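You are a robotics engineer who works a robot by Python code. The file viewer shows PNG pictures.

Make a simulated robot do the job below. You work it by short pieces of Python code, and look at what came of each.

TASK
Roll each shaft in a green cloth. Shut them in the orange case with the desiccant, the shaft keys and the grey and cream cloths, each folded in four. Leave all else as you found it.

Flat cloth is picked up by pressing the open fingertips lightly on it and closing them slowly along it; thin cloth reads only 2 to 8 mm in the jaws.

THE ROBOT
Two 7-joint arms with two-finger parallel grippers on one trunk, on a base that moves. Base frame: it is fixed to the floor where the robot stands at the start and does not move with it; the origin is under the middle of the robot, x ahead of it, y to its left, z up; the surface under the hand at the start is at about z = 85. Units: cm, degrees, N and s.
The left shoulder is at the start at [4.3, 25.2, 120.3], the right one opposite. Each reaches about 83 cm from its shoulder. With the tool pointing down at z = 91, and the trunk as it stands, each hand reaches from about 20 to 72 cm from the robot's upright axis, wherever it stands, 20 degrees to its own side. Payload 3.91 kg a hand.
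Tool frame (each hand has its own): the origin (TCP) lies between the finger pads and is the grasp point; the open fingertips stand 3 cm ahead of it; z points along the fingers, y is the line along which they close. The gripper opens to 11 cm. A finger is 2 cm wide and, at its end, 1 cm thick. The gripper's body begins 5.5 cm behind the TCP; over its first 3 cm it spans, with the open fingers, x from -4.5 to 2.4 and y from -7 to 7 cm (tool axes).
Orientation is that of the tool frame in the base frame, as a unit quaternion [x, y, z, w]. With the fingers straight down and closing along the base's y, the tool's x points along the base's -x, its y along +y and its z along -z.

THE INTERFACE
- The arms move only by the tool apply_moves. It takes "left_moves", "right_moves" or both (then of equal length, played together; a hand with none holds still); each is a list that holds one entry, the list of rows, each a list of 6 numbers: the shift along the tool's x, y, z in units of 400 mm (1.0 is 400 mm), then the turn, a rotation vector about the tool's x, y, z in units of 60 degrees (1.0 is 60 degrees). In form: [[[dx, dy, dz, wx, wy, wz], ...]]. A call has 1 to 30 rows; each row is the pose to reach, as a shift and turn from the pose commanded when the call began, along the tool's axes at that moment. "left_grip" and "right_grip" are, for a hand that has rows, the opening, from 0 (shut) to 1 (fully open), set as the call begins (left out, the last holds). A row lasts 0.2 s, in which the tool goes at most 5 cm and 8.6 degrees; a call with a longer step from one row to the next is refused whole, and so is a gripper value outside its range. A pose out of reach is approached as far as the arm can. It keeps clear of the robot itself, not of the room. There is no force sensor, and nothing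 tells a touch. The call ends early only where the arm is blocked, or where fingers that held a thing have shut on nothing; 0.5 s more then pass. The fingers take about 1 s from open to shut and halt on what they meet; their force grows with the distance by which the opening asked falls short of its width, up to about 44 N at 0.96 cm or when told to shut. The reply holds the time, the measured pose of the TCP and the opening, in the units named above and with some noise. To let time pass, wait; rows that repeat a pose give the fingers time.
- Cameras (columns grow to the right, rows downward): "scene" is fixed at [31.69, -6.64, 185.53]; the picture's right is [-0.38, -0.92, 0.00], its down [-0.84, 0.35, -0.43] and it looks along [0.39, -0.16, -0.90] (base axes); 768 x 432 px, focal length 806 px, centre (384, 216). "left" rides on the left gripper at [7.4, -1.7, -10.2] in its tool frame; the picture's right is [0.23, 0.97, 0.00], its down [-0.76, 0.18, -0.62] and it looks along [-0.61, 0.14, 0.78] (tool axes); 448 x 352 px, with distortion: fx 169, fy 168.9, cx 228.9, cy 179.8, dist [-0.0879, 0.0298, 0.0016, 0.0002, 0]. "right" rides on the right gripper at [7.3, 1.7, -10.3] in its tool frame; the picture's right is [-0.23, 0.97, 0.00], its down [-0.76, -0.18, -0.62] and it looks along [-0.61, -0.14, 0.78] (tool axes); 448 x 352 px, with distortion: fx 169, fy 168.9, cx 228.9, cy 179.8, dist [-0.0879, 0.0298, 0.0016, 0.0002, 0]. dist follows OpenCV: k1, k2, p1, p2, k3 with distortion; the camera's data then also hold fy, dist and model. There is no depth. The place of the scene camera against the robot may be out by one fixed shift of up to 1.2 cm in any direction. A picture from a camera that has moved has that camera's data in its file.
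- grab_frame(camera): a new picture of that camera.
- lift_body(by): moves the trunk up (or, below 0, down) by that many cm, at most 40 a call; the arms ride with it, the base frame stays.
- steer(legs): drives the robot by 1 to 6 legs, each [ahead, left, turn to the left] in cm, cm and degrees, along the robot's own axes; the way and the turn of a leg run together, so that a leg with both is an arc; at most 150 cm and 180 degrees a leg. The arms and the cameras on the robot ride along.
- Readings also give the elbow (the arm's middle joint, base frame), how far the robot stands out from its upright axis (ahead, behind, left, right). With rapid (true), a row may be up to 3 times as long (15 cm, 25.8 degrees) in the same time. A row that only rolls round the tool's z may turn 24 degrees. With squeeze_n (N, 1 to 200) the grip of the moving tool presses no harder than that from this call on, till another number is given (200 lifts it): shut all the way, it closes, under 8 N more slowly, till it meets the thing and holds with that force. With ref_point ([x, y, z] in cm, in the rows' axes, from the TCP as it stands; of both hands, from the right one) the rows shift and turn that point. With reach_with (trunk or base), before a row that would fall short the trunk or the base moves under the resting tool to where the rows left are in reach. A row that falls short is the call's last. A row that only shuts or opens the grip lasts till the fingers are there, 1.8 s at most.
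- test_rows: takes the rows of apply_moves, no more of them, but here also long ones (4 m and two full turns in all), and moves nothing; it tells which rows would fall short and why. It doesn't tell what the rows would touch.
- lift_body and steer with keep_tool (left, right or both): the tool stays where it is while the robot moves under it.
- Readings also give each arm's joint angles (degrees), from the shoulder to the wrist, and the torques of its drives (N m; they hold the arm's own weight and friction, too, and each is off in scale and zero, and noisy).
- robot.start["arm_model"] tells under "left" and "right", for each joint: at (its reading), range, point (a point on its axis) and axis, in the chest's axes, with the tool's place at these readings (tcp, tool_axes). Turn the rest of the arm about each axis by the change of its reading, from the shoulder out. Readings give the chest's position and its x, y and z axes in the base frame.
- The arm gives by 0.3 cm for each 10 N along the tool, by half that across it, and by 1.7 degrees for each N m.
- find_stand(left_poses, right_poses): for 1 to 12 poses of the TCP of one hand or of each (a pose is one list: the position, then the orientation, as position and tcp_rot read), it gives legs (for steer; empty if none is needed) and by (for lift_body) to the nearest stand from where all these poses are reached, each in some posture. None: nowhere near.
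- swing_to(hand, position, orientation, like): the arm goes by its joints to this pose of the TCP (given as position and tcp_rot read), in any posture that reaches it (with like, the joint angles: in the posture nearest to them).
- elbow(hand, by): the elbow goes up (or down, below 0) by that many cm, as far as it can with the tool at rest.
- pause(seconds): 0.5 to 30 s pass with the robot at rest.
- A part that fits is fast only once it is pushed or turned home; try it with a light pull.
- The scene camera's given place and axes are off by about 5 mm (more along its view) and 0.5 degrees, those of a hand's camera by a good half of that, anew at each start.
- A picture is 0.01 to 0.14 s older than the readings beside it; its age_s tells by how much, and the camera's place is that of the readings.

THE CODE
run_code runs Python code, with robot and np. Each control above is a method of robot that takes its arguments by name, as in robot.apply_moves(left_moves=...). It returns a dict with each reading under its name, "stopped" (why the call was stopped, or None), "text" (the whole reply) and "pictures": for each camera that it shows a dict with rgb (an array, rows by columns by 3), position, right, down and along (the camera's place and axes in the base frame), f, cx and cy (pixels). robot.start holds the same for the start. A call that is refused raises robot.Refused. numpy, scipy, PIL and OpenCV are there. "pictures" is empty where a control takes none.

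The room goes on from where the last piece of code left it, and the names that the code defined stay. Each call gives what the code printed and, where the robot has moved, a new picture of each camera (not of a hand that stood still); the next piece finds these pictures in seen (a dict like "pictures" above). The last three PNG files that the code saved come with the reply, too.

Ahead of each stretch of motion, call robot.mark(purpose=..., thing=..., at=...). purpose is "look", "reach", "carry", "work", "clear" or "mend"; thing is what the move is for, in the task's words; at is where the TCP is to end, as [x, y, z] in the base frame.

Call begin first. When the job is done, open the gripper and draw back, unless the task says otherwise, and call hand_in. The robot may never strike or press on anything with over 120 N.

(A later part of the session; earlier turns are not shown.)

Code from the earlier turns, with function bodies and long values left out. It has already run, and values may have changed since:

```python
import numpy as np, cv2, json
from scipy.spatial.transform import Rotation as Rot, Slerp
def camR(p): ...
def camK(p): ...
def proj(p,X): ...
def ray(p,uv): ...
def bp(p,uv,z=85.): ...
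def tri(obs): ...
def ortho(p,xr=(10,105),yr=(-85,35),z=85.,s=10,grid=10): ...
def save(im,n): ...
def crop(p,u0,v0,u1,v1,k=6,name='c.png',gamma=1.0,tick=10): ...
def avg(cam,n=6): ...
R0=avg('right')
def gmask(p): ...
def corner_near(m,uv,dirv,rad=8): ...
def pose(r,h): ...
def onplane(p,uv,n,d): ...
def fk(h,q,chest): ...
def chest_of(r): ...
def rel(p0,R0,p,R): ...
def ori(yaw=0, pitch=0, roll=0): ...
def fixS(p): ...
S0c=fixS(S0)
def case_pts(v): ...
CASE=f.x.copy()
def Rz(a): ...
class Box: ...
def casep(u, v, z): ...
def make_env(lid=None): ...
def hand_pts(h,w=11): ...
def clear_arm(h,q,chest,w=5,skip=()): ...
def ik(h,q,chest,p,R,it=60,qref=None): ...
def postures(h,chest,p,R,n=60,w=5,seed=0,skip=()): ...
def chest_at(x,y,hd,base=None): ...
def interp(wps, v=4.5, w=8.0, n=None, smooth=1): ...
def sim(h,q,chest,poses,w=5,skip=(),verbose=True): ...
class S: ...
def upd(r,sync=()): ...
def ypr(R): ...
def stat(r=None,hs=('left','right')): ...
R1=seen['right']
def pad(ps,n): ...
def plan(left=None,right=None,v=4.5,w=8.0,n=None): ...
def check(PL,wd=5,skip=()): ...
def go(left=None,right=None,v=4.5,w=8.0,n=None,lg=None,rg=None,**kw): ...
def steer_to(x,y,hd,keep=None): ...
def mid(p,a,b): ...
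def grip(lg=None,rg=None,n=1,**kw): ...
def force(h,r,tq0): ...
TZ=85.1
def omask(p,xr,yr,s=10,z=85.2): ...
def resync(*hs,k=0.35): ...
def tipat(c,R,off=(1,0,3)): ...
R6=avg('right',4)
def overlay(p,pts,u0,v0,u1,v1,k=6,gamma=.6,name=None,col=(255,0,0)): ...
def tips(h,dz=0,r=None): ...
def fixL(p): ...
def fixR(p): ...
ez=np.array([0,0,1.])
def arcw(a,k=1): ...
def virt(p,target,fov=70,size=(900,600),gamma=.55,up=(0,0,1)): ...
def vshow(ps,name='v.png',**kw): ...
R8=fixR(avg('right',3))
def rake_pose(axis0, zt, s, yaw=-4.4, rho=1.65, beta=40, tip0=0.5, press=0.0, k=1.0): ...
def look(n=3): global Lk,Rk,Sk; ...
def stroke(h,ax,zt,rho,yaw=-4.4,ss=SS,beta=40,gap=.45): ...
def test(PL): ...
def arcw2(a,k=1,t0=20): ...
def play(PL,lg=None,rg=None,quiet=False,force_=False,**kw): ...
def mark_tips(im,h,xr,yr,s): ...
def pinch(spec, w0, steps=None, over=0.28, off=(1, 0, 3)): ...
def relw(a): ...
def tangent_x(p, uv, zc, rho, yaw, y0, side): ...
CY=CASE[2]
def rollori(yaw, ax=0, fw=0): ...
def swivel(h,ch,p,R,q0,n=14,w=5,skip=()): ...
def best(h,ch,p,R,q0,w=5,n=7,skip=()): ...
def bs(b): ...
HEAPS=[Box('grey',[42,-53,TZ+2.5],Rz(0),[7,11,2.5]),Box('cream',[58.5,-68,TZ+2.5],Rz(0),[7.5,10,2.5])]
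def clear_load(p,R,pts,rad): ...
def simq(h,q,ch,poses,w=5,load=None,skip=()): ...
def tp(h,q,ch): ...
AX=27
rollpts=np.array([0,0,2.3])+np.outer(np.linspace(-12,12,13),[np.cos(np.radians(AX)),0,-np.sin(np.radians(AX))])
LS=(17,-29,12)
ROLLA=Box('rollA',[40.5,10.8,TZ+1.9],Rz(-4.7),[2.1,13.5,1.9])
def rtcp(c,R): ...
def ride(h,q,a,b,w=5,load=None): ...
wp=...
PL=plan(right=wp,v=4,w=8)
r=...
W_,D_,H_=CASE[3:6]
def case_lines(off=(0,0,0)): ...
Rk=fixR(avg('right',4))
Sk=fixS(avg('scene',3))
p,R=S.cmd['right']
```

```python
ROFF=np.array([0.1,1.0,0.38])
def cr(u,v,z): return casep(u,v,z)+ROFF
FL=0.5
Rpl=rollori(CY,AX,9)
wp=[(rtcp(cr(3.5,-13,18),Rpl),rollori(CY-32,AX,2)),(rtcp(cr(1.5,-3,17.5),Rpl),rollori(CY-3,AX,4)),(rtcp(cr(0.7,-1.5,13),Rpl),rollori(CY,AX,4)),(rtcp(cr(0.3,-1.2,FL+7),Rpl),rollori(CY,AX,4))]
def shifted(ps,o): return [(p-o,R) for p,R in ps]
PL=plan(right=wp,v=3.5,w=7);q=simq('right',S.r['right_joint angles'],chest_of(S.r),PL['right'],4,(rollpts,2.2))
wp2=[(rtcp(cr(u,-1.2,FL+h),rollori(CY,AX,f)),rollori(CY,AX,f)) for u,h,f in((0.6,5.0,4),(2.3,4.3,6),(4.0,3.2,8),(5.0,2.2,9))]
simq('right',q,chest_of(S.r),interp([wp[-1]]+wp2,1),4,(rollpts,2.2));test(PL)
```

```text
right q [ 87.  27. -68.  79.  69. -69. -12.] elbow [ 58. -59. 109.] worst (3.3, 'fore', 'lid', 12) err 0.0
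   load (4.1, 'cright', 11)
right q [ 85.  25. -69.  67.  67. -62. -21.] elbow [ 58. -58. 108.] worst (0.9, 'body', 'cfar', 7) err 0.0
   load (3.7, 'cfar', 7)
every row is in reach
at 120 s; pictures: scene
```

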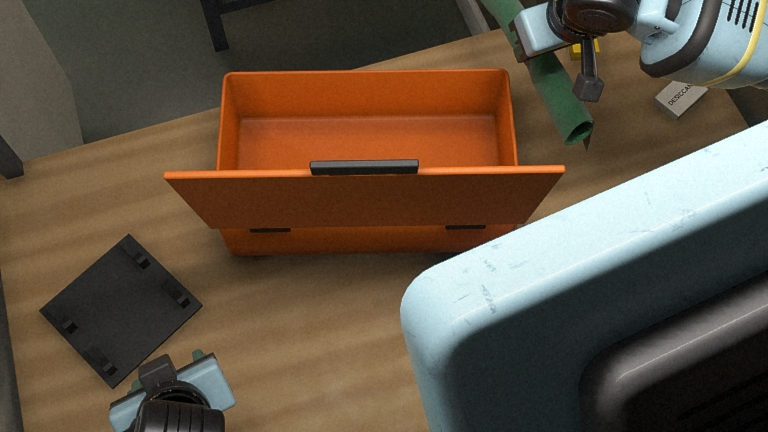

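```python
r=play(PL);resync('right');look()
crop(Sk,210,30,640,200,3,'a.png',.7)
overlay(Rk,case_lines(ROFF),0,0,448,240,3,.7,'b.png')
```

```text
t 123.4 stopped None base [17.76, -29.04, 11.8] out [66.0, 28.0, 53.0, 46.0]
  right [ 80.99 -27.45  94.91] dev [ 0.04 -0.02 -0.01] [-0.1  0.1 -0. ] w 3.14 elb [58.09, -59.49, 109.31] q [86, 28, -67, 79, 69, -70, -12] (3.4, 'fore', 'lid')
Traceback (most recent call last):
  File "code71", line 4, in <module>
    overlay(Rk,case_lines(ROFF),0,0,448,240,3,.7,'b.png')
    ~~~~~~~^^^^^^^^^^^^^^^^^^^^^^^^^^^^^^^^^^^^^^^^^^^^^^
  File "code32", line 7, in overlay
    cv2.circle(im,(int((uv[0]-u0+.5)*k),int((uv[1]-v0+.5)*k)),3,col,-1)
    ~~~~~~~~~~^^^^^^^^^^^^^^^^^^^^^^^^^^^^^^^^^^^^^^^^^^^^^^^^^^^^^^^^^
cv2.error: OpenCV(4.12.0) :-1: error: (-5:Bad argument) in function 'circle'
> Overload resolution failed:
>  - Can't parse 'center'. Sequence item with index 1 has a wrong type
>  - Can't parse 'center'. Sequence item with index 1 has a wrong type
at 124 s; pictures: scene, right, a.png, tmp.png
```

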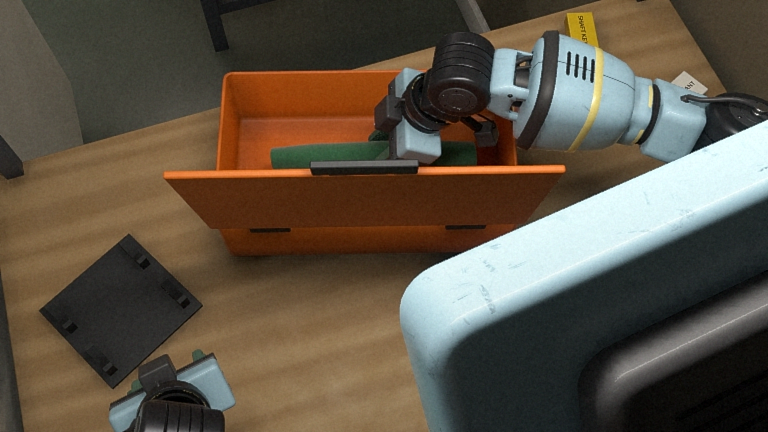

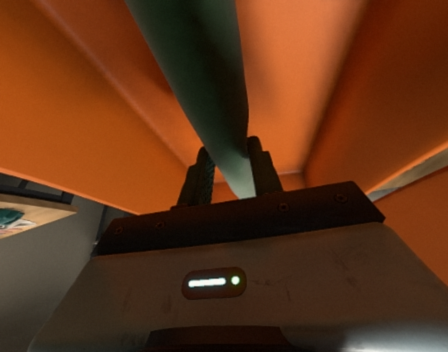

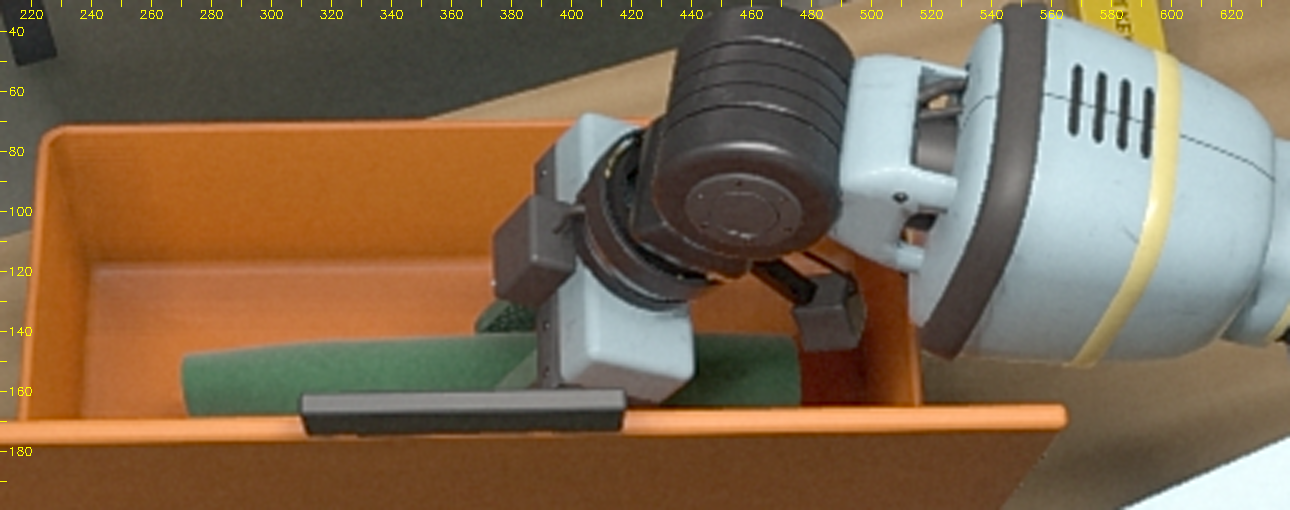

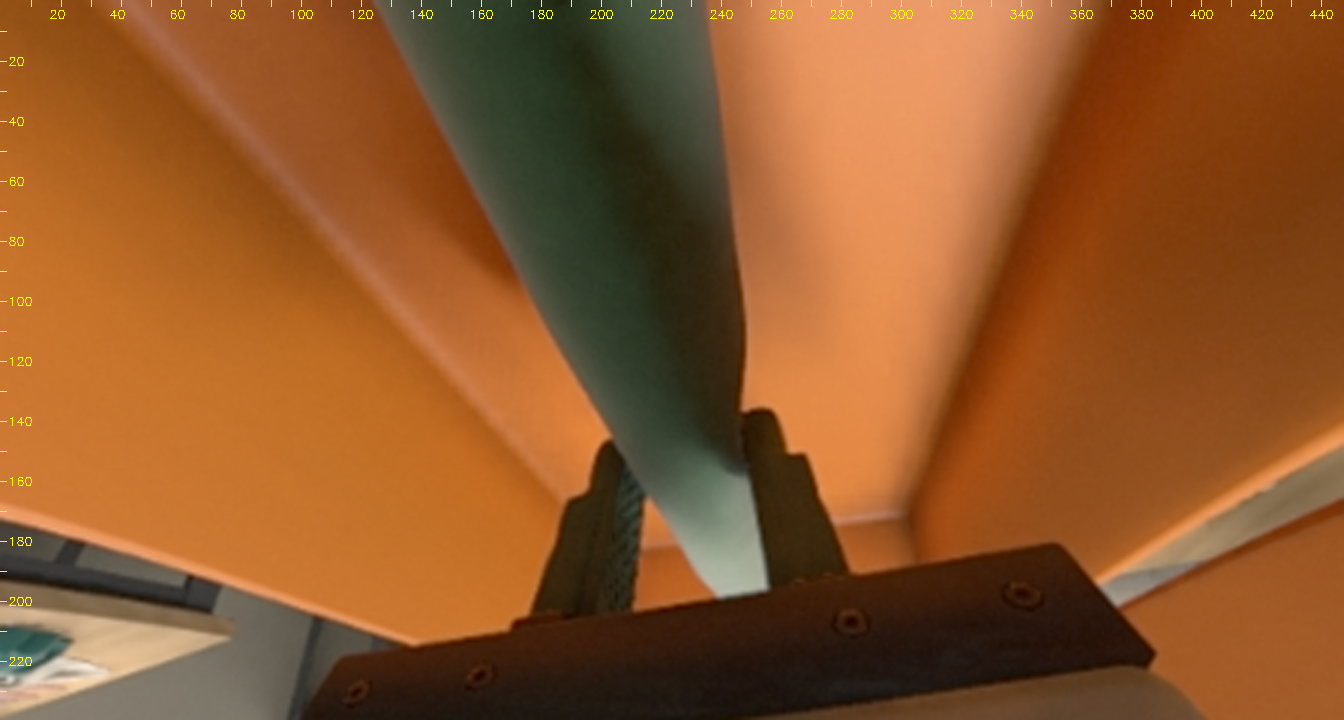

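```python
def overlay(p,pts,u0,v0,u1,v1,k=6,gamma=.6,name=None,col=(255,0,0)):
    im=crop(p,u0,v0,u1,v1,k,name or 'tmp.png',gamma)
    for uv in proj(p,pts):
        if np.abs(uv).max()<2000: cv2.circle(im,(int((uv[0]-u0+.5)*k),int((uv[1]-v0+.5)*k)),3,col,-1)
    if name: save(im,name)
    return im
def tocase(X,off=ROFF): return Rz(-CY).apply(np.array(X)-off-casep(0,0,0))
print('far rim',tocase(bp(Rk,[(0,169),(70,192),(135,213)],TZ+H_+.38)),'far floor',tocase(bp(Rk,[(42,5),(110,87),(185,164)],TZ+FL+.38)))
print('near rim',tocase(bp(Rk,[(447,142),(368,192)],TZ+H_+.38)),'near floor',tocase(bp(Rk,[(364,5),(330,95),(303,170)],TZ+FL+.38)))
```

```text
far rim [[10.82 -8.68 11.04]
 [11.16 -5.19 11.04]
 [11.03  1.43 11.04]] far floor [[ 10.11 -11.01   0.5 ]
 [ 10.75  -5.59   0.5 ]
 [ 10.17  10.08   0.5 ]]
near rim [[-10.92  -5.32  11.04]
 [-11.19   1.84  11.04]] near floor [[-10.47  -6.64   0.5 ]
 [-10.61   0.5    0.5 ]
 [-10.93  18.3    0.5 ]]
at 124 s; pictures: none, as the robot has not moved
```

```python
PL=plan(right=wp2,v=1.0);r=play(PL);tq=np.array(r['right_joint torques'])
def touchdown(h,step=.3,nmax=5,thr=.13):
    for k in range(nmax):
        p,R=S.cmd[h];r=play({h:[(p-ez*step,R)]},quiet=True);dv=pose(r,h)[0][2]-S.cmd[h][0][2]
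        if dv>thr: break
    stat(hs=[h]);return dv
dv=touchdown('right',.4,4);print(tocase(pose(S.r,'right')[0]+Rpl.apply([0,0,2.2])),force('right',S.r,tq))
look();crop(Sk,210,30,640,200,3,'a.png',.7)
```

```text
t 125.5 stopped None base [17.76, -29.04, 11.8] out [70.0, 28.0, 53.0, 45.0]
  right [ 85.3  -29.24  90.09] dev [-0.03 -0.1  -0.03] [ 0.1  0.3 -0.1] w 3.14 elb [57.79, -58.1, 107.79] q [84, 25, -68, 67, 66, -62, -21] (0.8, 'body', 'cfar')
t 126.0 stopped None base [17.76, -29.04, 11.8] out [70.0, 28.0, 53.0, 45.0]
  right [ 85.33 -29.2   89.97] dev [ 0.   -0.06  0.25] [ 0.2  0.  -0.1] w 3.14 elb [57.8, -58.0, 107.69] q [84, 25, -68, 67, 66, -62, -21] (0.9, 'body', 'cfar')
[ 5.02 -1.25  2.55] [ 1.78  1.12 -5.78]
at 126 s; pictures: scene, right, a.png
```

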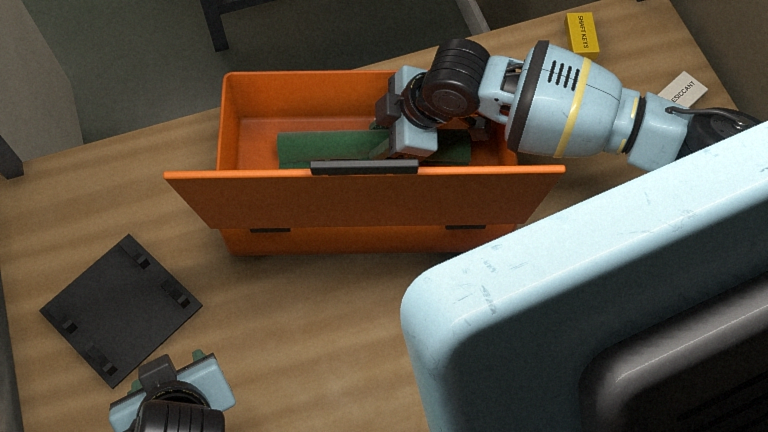

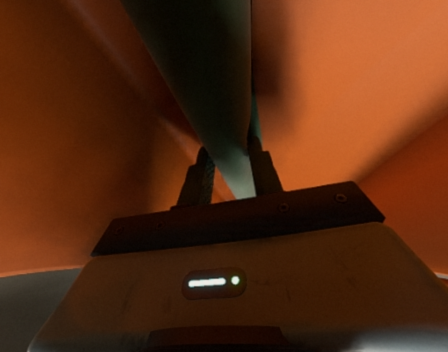

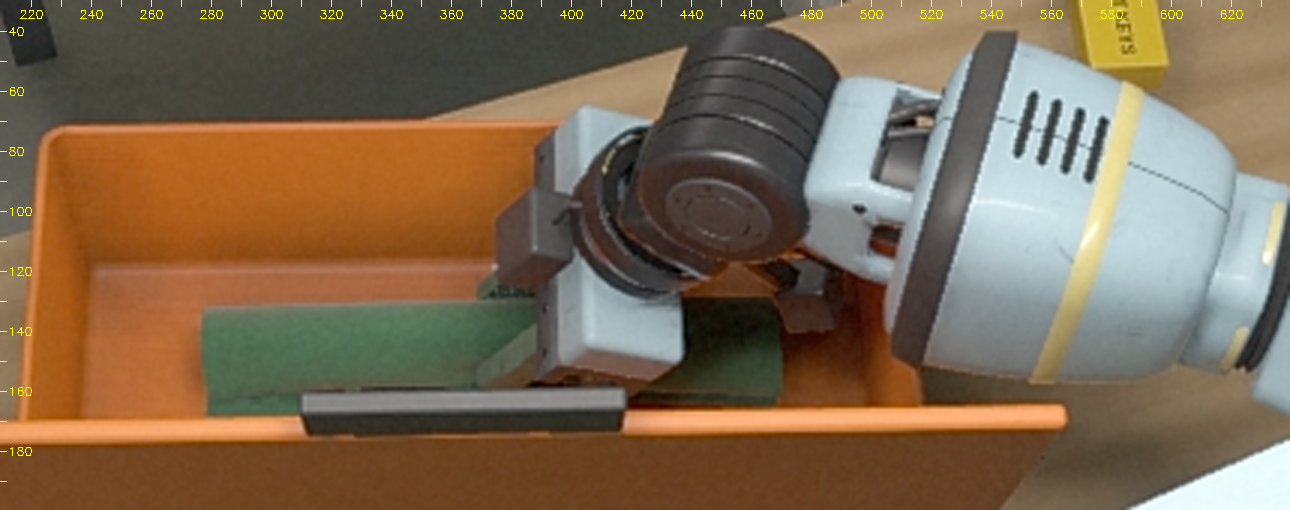

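```python
FL=0.8
p,R=S.cmd['right'];p=p+ez*.25
robot.mark(purpose='clear',thing='shaft in green cloth',at=[80,-48,104])
r=play({'right':[(p,R)]},rg=4.4,quiet=True)
eu=Rz(CY).apply([1,0,0]);ev=Rz(CY).apply([0,1,0])
wp=[(p+ez*4-eu*.6,R),(p+ez*11-eu*2-ev*2,rollori(CY-5,AX,5))]
PL=plan(right=wp,v=2.5);check(PL,4.4);r=play(PL);look()
crop(Sk,210,30,640,200,3,'a.png',.7)
vshow([(Rk,cr(4,0,2))],fov=100,size=(1000,700))
```

```text
right q [ 91.  30. -64.  81.  70. -75.  -8.] elbow [ 59. -61. 112.] worst (1.5, 'body', 'cfar', 0) err 0.0
t 128.2 stopped None base [17.76, -29.04, 11.8] out [67.0, 28.0, 53.0, 48.0]
  right [ 82.75 -30.35 100.99] dev [ 0.02 -0.08  0.02] [ 0.1 -0.   0. ] w 4.42 elb [58.51, -60.99, 112.08] q [91, 30, -65, 80, 70, -75, -8] (5.1, 'finger', 'cfar')
at 128 s; pictures: scene, right, a.png, v.png
```

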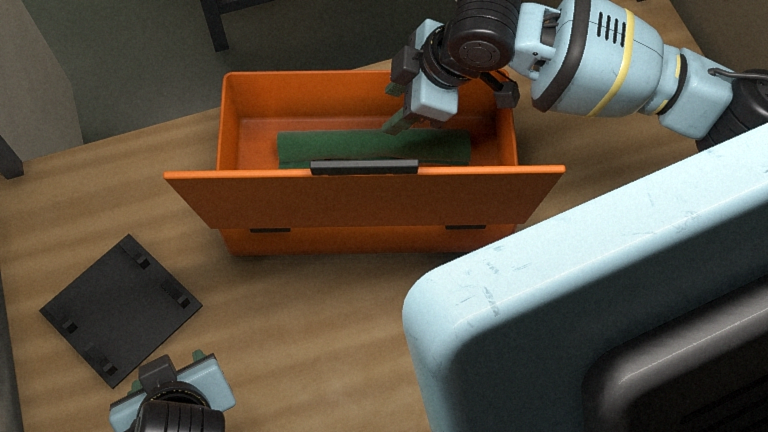

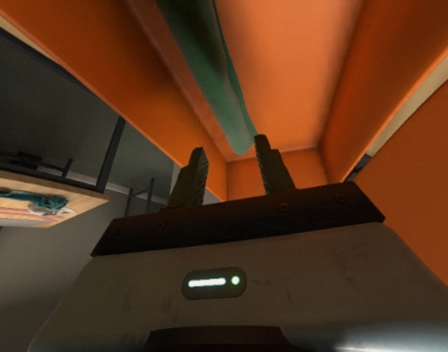

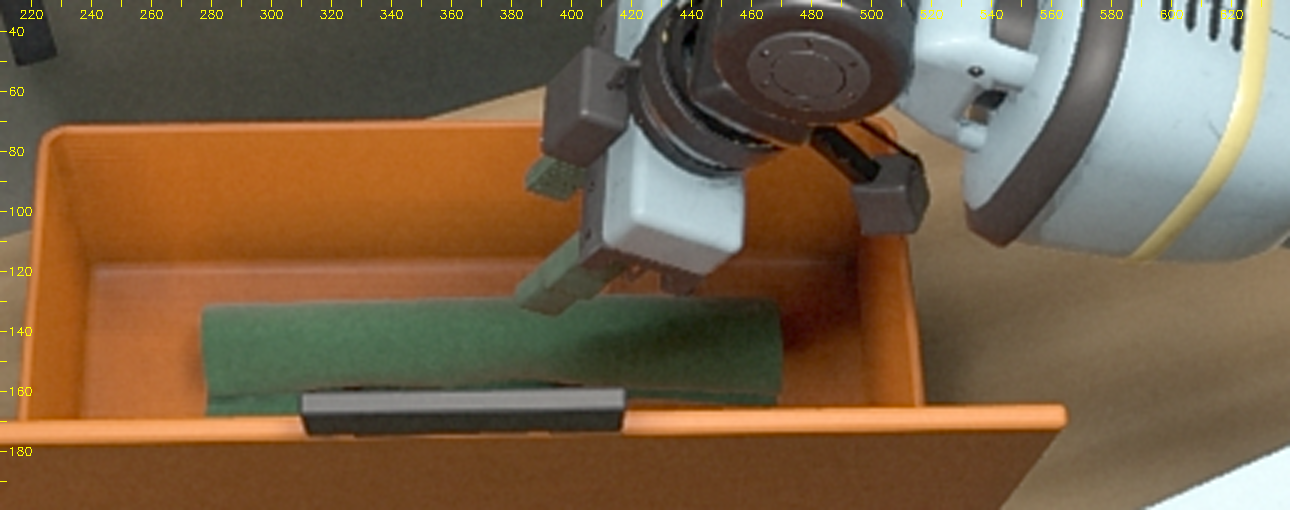

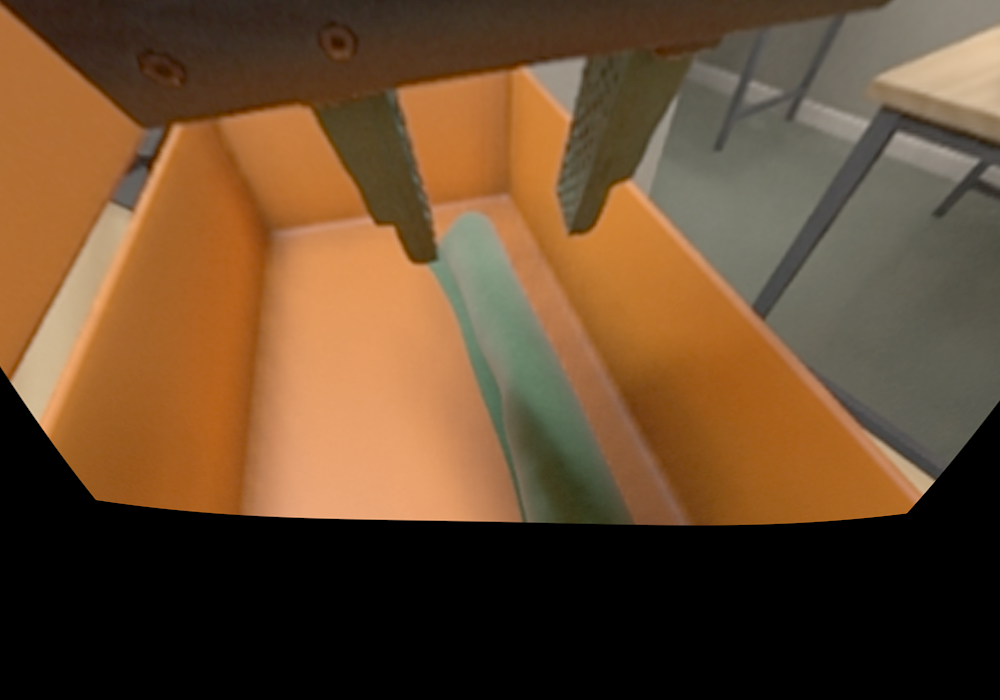

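```python
ROLLB=Box('rollB',casep(5,-1,FL+1.9),Rz(CY),[2.1,13.5,1.9]);ENV=make_env()+[ROLLA,ROLLB]+HEAPS
a=virt(fixR(R0),[41,-53,87],40,(800,560),.7)['rgb'];b=virt(R8,[41,-50,87],70,(800,560),.7)['rgb']
c=virt(fixR(R6),[45,-53,87],70,(800,560),.7)['rgb'];d=virt(fixR(R1),[45,-50,87],70,(800,560),.7)['rgb']
save(np.vstack([np.hstack([a,b]),np.hstack([c,d])]),'a.png')
im=ortho(S0c,(30,70),(-82,-38),87,28,5).astype(float);save((np.clip(im/255*1.5,0,1)*255).astype(np.uint8),'b.png')
```

```text
at 128 s; pictures: a.png, b.png
```

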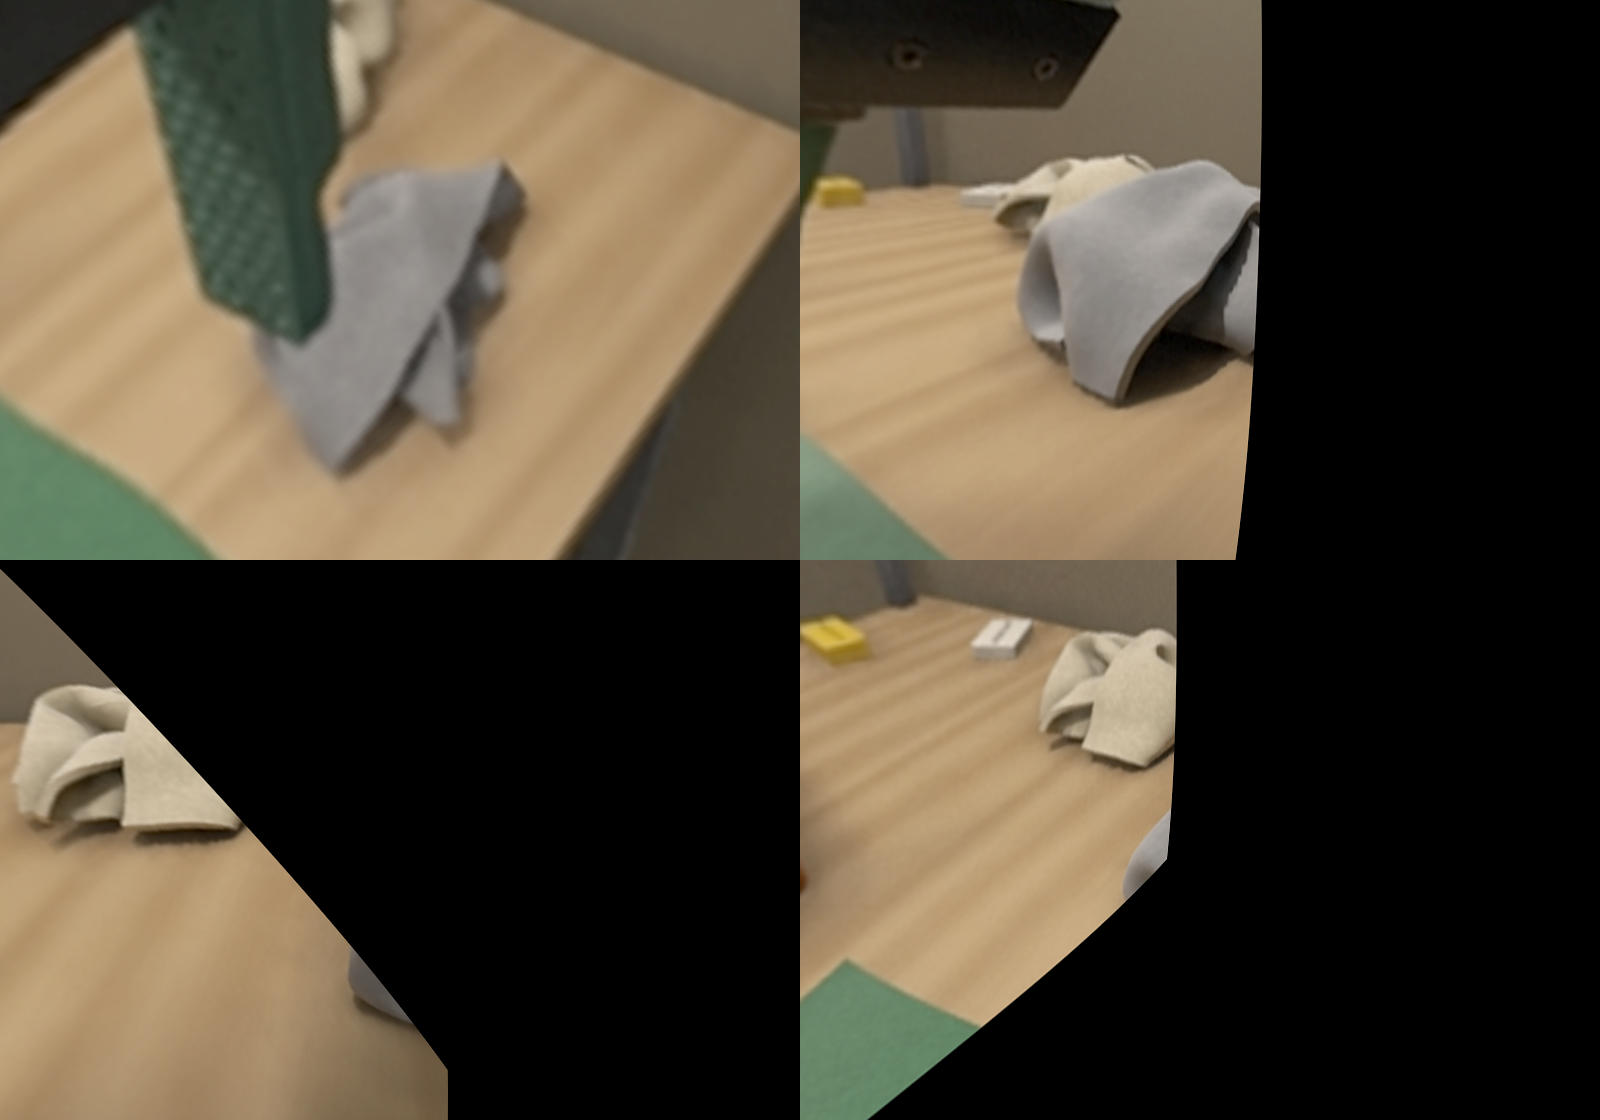

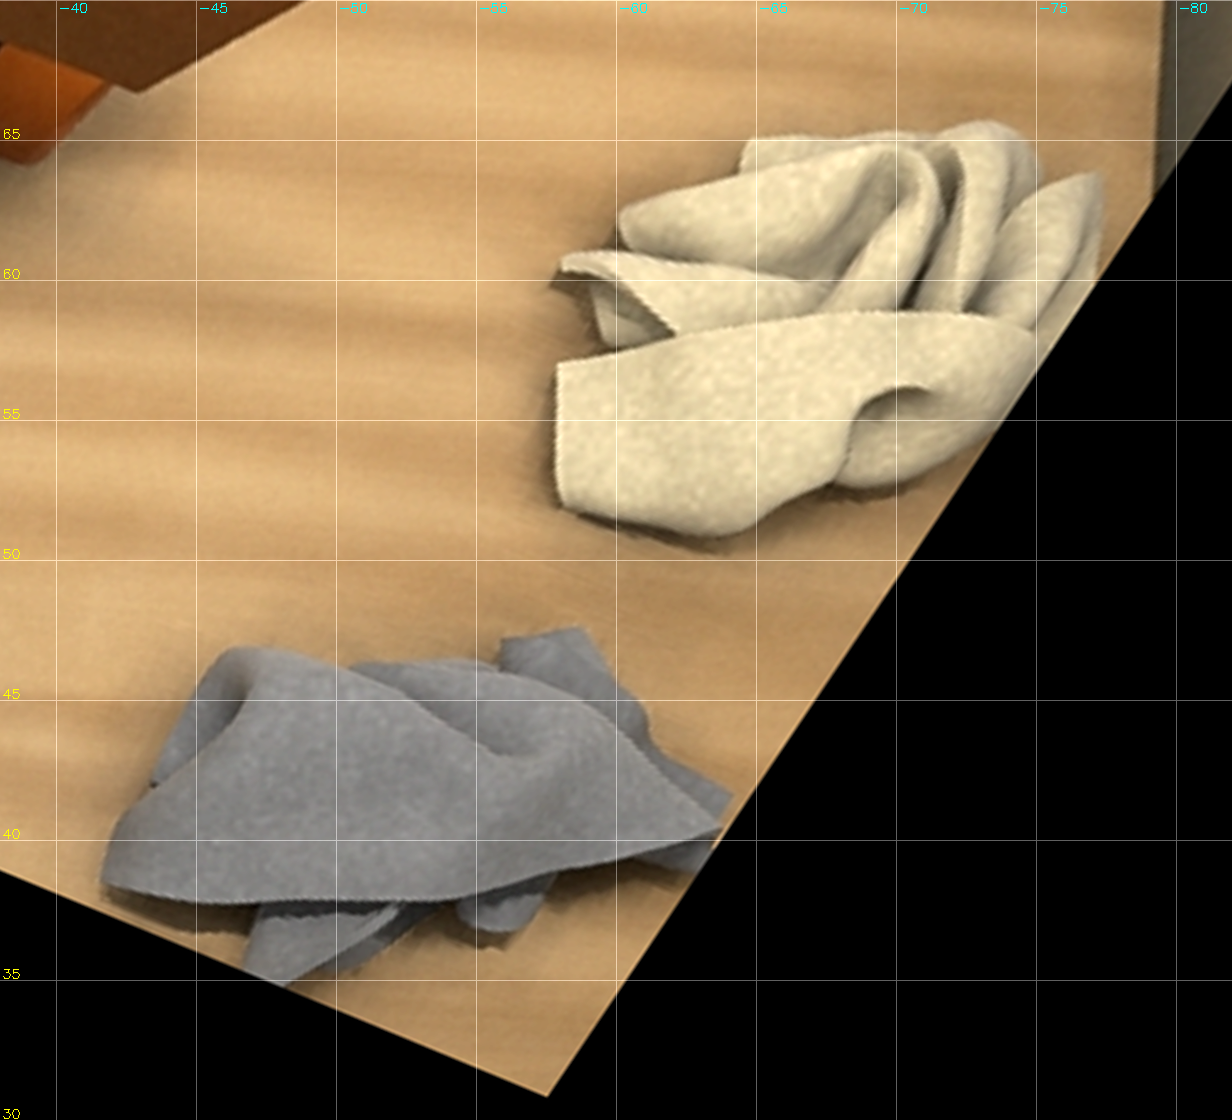

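```python
M_=(-6,-24,0)
wp=[(cr(4,-13,18),rollori(CY-35,AX,2)),([79,-48.5,105],rollori(-88,20))]
PL=plan(right=wp,v=4.3,w=8);q=simq('right',S.r['right_joint angles'],chest_of(S.r),PL['right'],4.4)
now=S.r['robot x, y, heading']
for m in (M_,(-6,-22,3),(-6,-23,5)):
    ride('right',q,now,m,4.4);ride('left',S.r['left_joint angles'],now,m,6)
```

```text
right q [ 90.  51. -59. 100.  64. -95.  52.] elbow [ 54. -72. 114.] worst (3.6, 'upper', 'wall', 7) err 0.0
   ride right (-0.1, 'upper', 'wall') [ 49.9 -55.6 105. ] [ 21. -73. 114.]
   ride left (6.0, 'upper', 'cab') [43.  1. 99.] [14. 21. 99.]
   ride right (3.4, 'upper', 'wall') [ 51.5 -50.7 105. ] [ 23. -70. 114.]
   ride left (6.0, 'upper', 'cab') [41.6  5.5 99. ] [11. 24. 99.]
   ride right (3.5, 'upper', 'wall') [ 52.5 -49.7 105. ] [ 25. -70. 114.]
   ride left (6.0, 'upper', 'cab') [40.6  6.2 99. ] [10. 24. 99.]
at 128 s; pictures: none, as the robot has not moved
```

```python
M_=(-6,-22.5,3.5)
r=play(PL);look(3);Rbox=Rk
robot.mark(purpose='reach',thing='grey cloth',at=[39,-42,88])
if ride('right',r['right_joint angles'],r['robot x, y, heading'],M_,4.4)>2: r=steer_to(*M_)
look(3);Rg1=Rk
vshow([(Rk,[45,-53,87])],fov=80,size=(1000,700),gamma=.7)
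```

```text
t 130.4 stopped None base [17.76, -29.04, 11.8] out [58.0, 28.0, 53.0, 57.0]
  right [ 79.   -48.55 104.99] dev [ 0.   -0.05 -0.01] [ 0.2 -0.   0.2] w 4.42 elb [53.89, -71.9, 113.99] q [90, 51, -59, 101, 64, -95, 51] (3.5, 'upper', 'wall')
   ride right (3.2, 'upper', 'wall') [ 51.7 -50.7 105.3] [ 24. -70. 114.]
t 132.8 stopped None base [-5.82, -22.57, 3.4] out [58.0, 28.0, 53.0, 57.0]
  left [41.65  5.44 98.94] dev [0. 0. 0.] [0. 0. 0.] w 6.02 elb [11.51, 24.2, 98.61] q [50, 40, -27, 126, 35, -97, 37] (7.1, 'finger', 'rollA')
  right [ 51.87 -50.73 104.96] dev [0. 0. 0.] [0. 0. 0.] w 4.42 elb [23.58, -70.09, 114.01] q [90, 51, -59, 100, 64, -95, 51] (3.3, 'upper', 'wall')
at 133 s; pictures: scene, right, left, v.png
```

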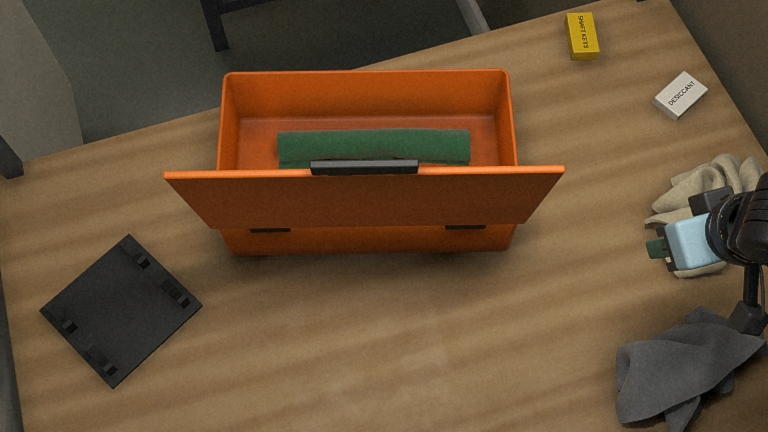

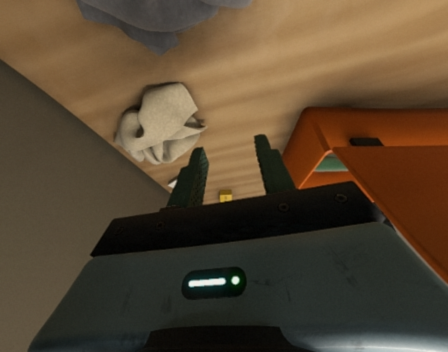

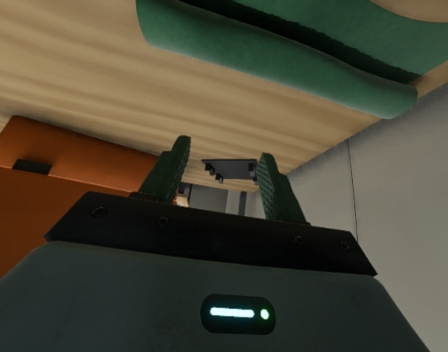

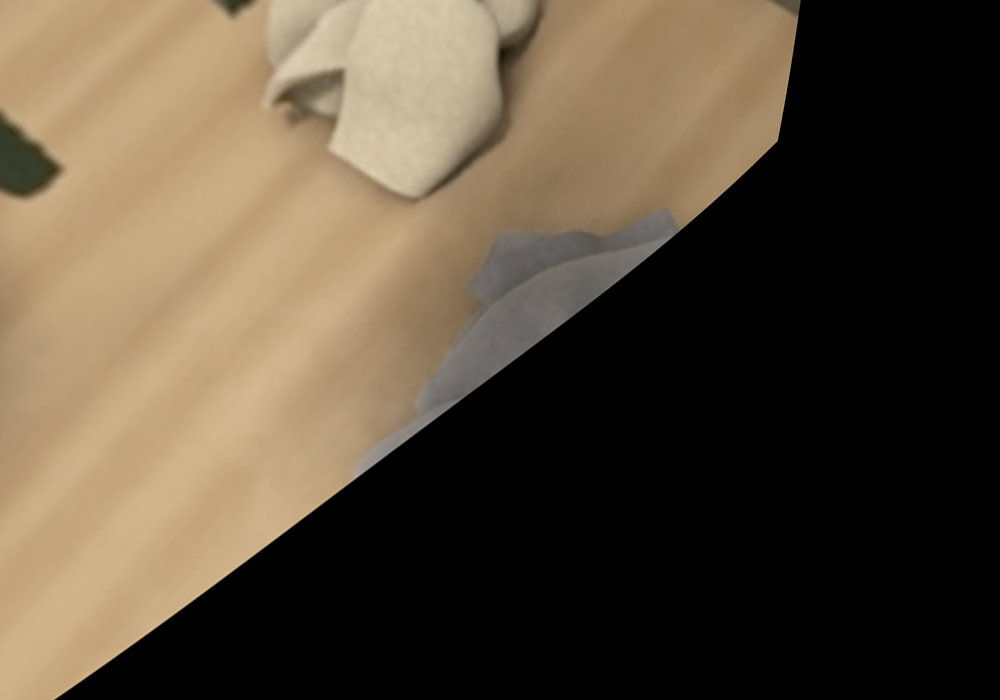

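```python
def tipc(c,R,d=3): return np.array(c,float)-R.apply([0,0,d])
Rc1=ori(-17,52)
ENV=make_env()+[ROLLA,ROLLB]+HEAPS[1:]
wp=[([40,-12,98],ori(-10,42)),([34,-33,95],ori(-17,50)),(tipc([33.5,-40.5,90],Rc1),Rc1)]
PL=plan(left=wp,v=4.3);check(PL,4);test(PL)
r=play(PL,lg=4);resync('left');look(3);Lg1=Lk
vshow([(Lk,[39,-47,87])],fov=90,size=(1200,700),gamma=.7)
crop(Lk,60,40,320,200,4,'a.png',.7)
```

```text
left q [ 51. -13. -80.  98. -17. -92.  61.] elbow [15. -6. 93.] worst (6.5, 'finger', 'rollA', 2) err 0.0
every row is in reach
t 136.1 stopped None base [-5.84, -22.56, 3.4] out [58.0, 28.0, 32.0, 57.0]
  left [ 31.11 -39.78  91.91] dev [-0.13  0.03  0.06] [ 0.1 -0.1  0.2] w 4.0 elb [14.79, -6.4, 93.39] q [51, -13, -79, 99, -17, -92, 60] (8.4, 'body', 'table')
at 136 s; pictures: scene, left, v.png, a.png
```

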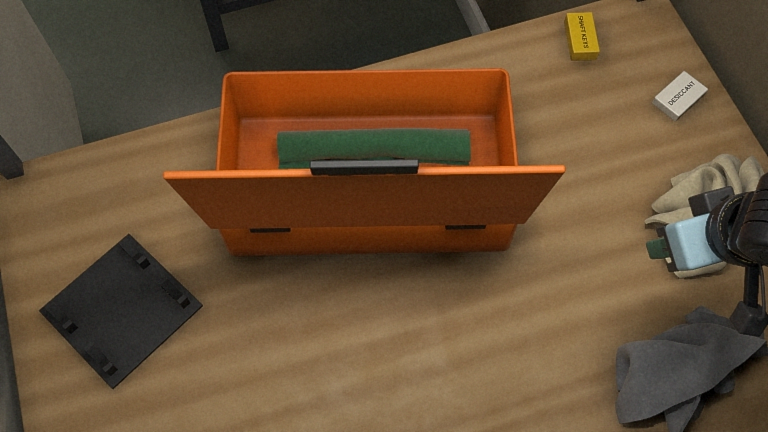

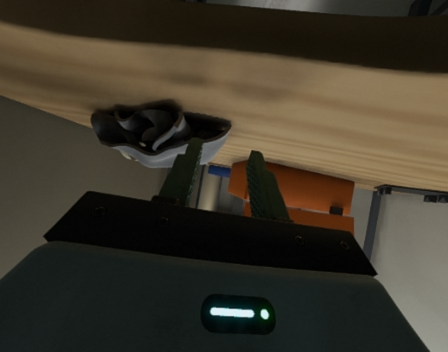

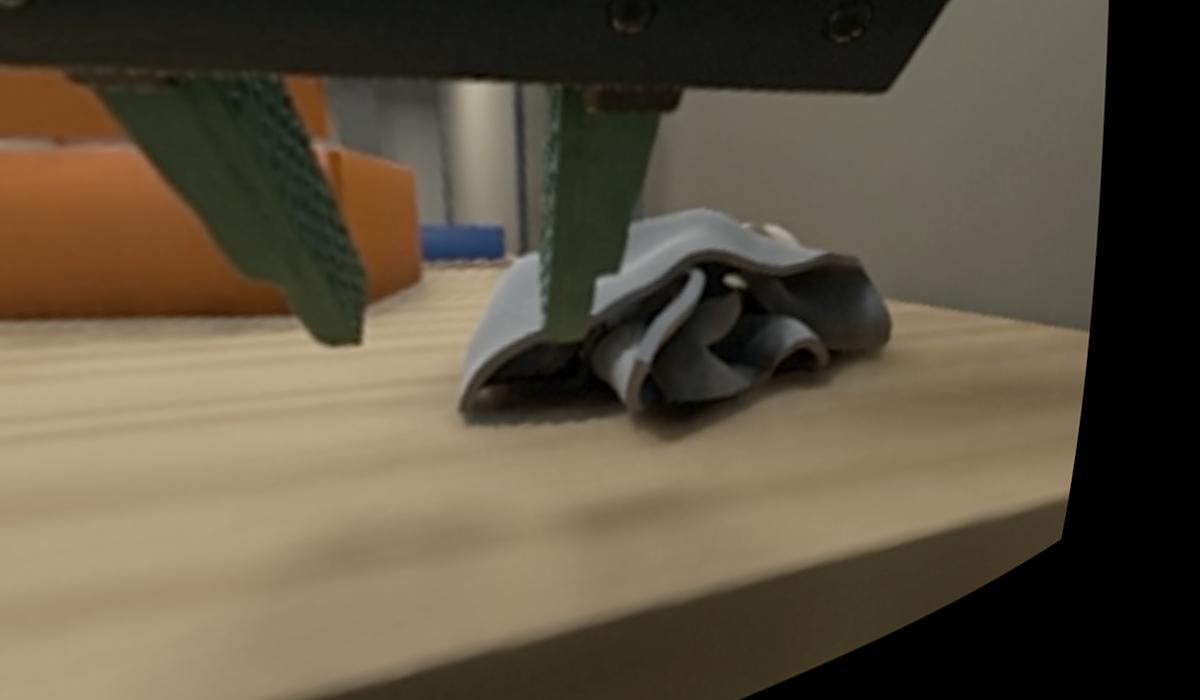

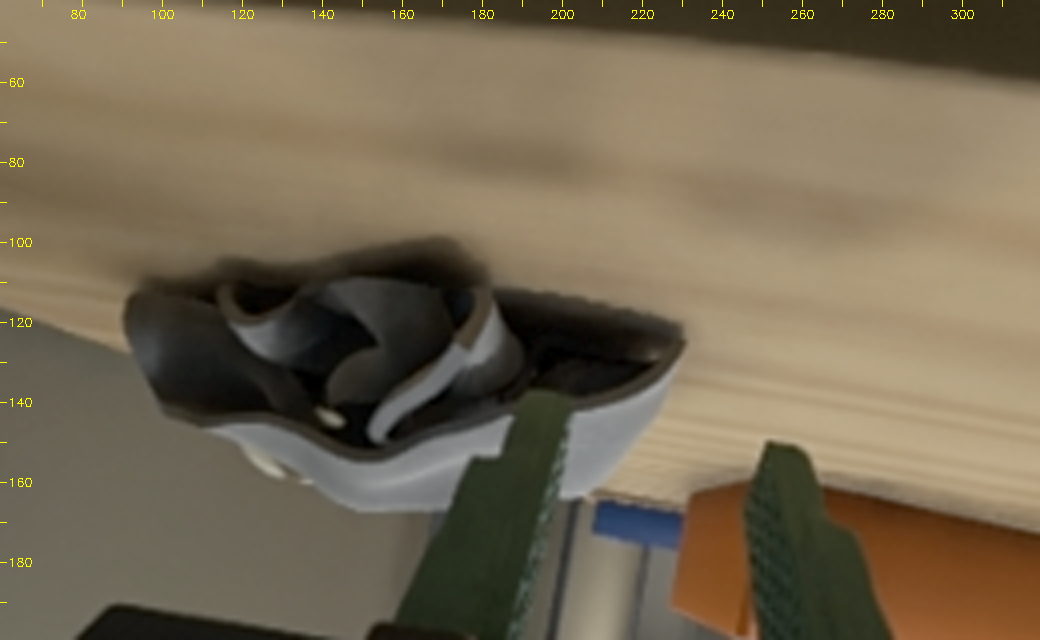

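```python
R0f=fixR(R0)
crop(R0f,110,115,190,180,10,'a.png',.7,tick=5)
crop(Lg1,80,90,250,175,7,'b.png',.55,tick=5)
print('left corner',tri([(S0c,(619.5,421)),(Lg1,(230,124.5))]))
print('right corner',tri([(S0c,(765,342)),(Lg1,(100,142))]))
print('tip',tri([(S0c,(674,434)),(Lg1,(175.5,126))]))
```

```text
left corner (array([ 38.85, -41.92,  85.44]), [array([-2.6,  1. ]), array([-2.7,  0.4])])
right corner (array([ 40.15, -61.83,  89.87]), [array([-1.2, -0.3]), array([-1. ,  0.1])])
tip (array([ 34.9 , -46.65,  87.56]), [array([-1.2,  0.1]), array([-1.3,  0.1])])
at 136 s; pictures: a.png, b.png
```

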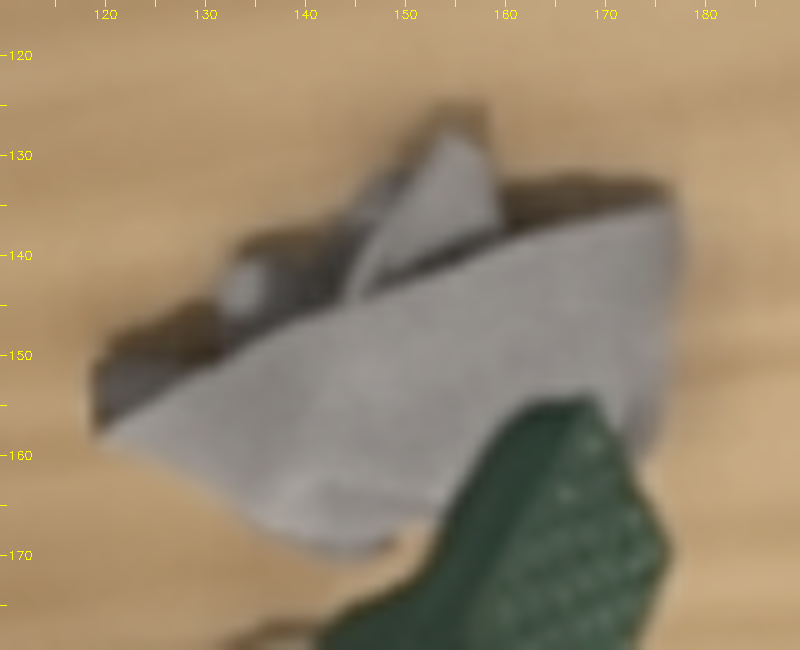

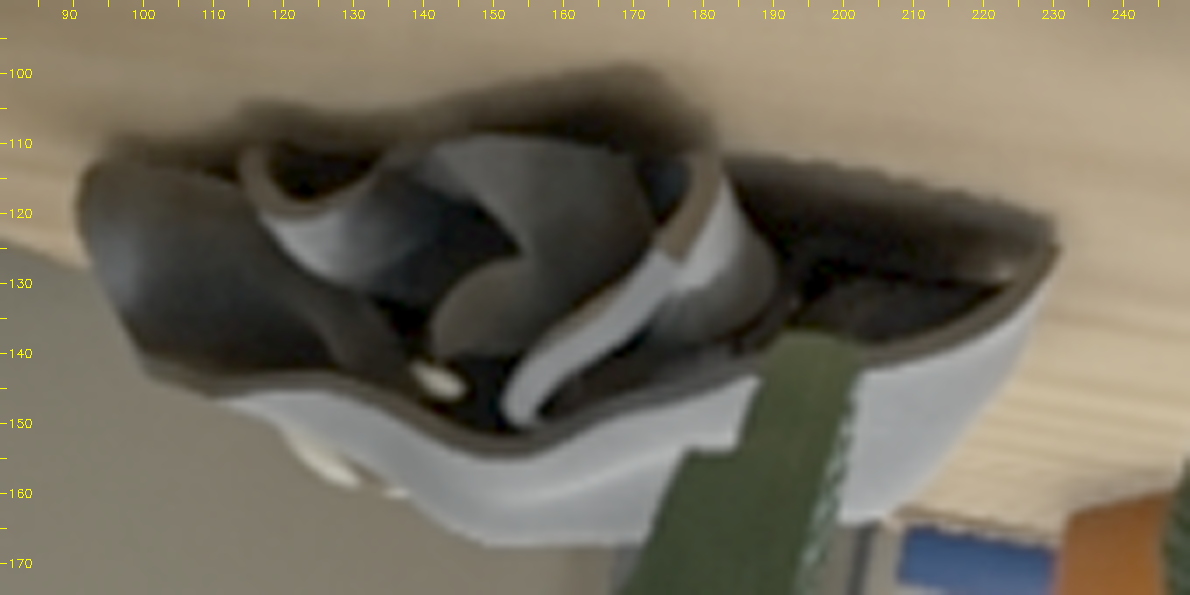

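```python
stat(); look(2)
T=tri([(S0c,(674,434)),(Lg1,(175.5,126))])[0]
U=tri([(S0c,(697,397)),(Lg1,(153.5,146))]);print(U)
for z in (85.3,85.6,86): print(z,bp(Lg1,(180.5,112),z),proj(S0c,bp(Lg1,(180.5,112),z)))
print(tri([(R0f,(154.5,127.5)),(Lg1,(175.5,126))]),tri([(R0f,(144.5,142)),(Lg1,(153.5,146))]))
crop(S0c,640,370,740,432,10,'a.png',.5,tick=5)
```

```text
t 136.1 stopped None base [-5.84, -22.56, 3.4] out [58.0, 28.0, 32.0, 57.0]
  left [ 31.11 -39.78  91.91] dev [0. 0. 0.] [ 0.1 -0.   0.1] w 4.0 elb [14.79, -6.4, 93.39] q [51, -13, -79, 99, -17, -92, 60] (8.4, 'body', 'table')
  right [ 51.84 -50.72 104.99] dev [-0.03  0.01  0.03] [0. 0. 0.] w 4.42 elb [23.58, -70.09, 114.01] q [90, 51, -59, 101, 64, -95, 51] (3.3, 'upper', 'wall')
(array([ 37.55, -50.61,  89.64]), [array([-1.4, -0.1]), array([-1.3,  0.2])])
85.3 [[ 36.65 -47.21  85.3 ]] [[663.3  422.19]]
85.6 [[ 35.87 -46.78  85.6 ]] [[664.36 429.08]]
86 [[ 34.83 -46.21  86.  ]] [[665.79 438.42]]
(array([ 33.68, -46.04,  87.93]), [array([0.8, 0. ]), array([-2.2,  0.3])]) (array([ 36.48, -49.99,  89.82]), [array([1. , 0.1]), array([-2.4,  0.3])])
at 136 s; pictures: a.png
```

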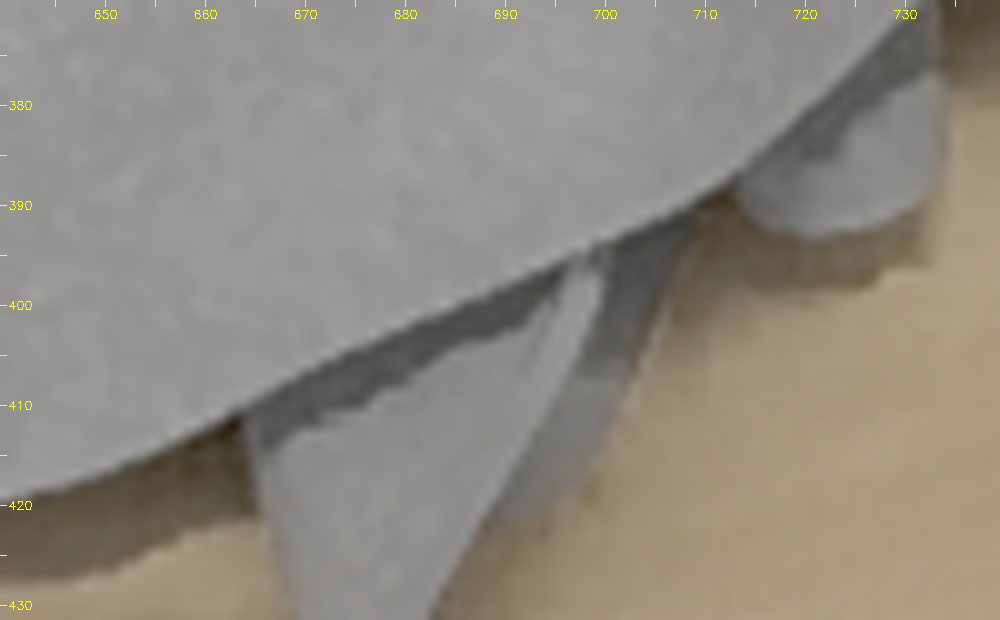

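```python
def frame(z,y):
    z=np.array(z,float);z/=np.linalg.norm(z);y=np.array(y,float);y-=z*(y@z);y/=np.linalg.norm(y)
    return Rot.from_matrix(np.c_[np.cross(y,z),y,z])
Rc2=ori(-38,61)*Rot.from_euler('z',-11,degrees=True);print(Rc2.as_matrix().T)
if Rc2.apply([0,1,0])[2]<0: Rc2=ori(-38,61)*Rot.from_euler('z',11,degrees=True);print(Rc2.as_matrix().T)
zc_=Rc2.apply([0,0,1]);G=np.array([36.6,-47.95,87.15])
robot.mark(purpose='reach',thing='grey cloth',at=tipc(G,Rc2).tolist())
PL=plan(left=[(tipc(G-zc_*4.5,Rc2),Rc2)],v=2.5,w=6);check(PL,3.2);r=play(PL,lg=3.2);resync('left');look(3)
overlay(Lk,[G+Rc2.apply([x,y,0]) for x in(-1,1) for y in(-1.6,1.6)]+[T],150,80,300,190,6,.55,'a.png')
print(tri([(Lg1,(175.5,126)),(S0c,(674,434))]))
```

```text
[[-0.49  0.14 -0.86]
 [ 0.53  0.83 -0.17]
 [ 0.69 -0.54 -0.48]]
[[-0.26  0.44 -0.86]
 [ 0.68  0.72  0.17]
 [ 0.69 -0.54 -0.48]]
left q [ 59.  -8. -87.  97. -11. -68.  49.] elbow [18. -3. 95.] worst (5.2, 'cam', 'table', 4) err 0.0
t 137.6 stopped None base [-5.84, -22.56, 3.4] out [58.0, 28.0, 31.0, 57.0]
  left [ 31.47 -43.91  90.71] dev [ 0.04  0.   -0.08] [ 0.1 -0.3 -0.2] w 3.2 elb [18.3, -3.2, 95.12] q [59, -8, -87, 97, -11, -68, 48] (5.1, 'cam', 'table')
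(array([ 34.9 , -46.65,  87.56]), [array([-1.3,  0.1]), array([-1.2,  0.1])])
at 138 s; pictures: scene, left, a.png
```

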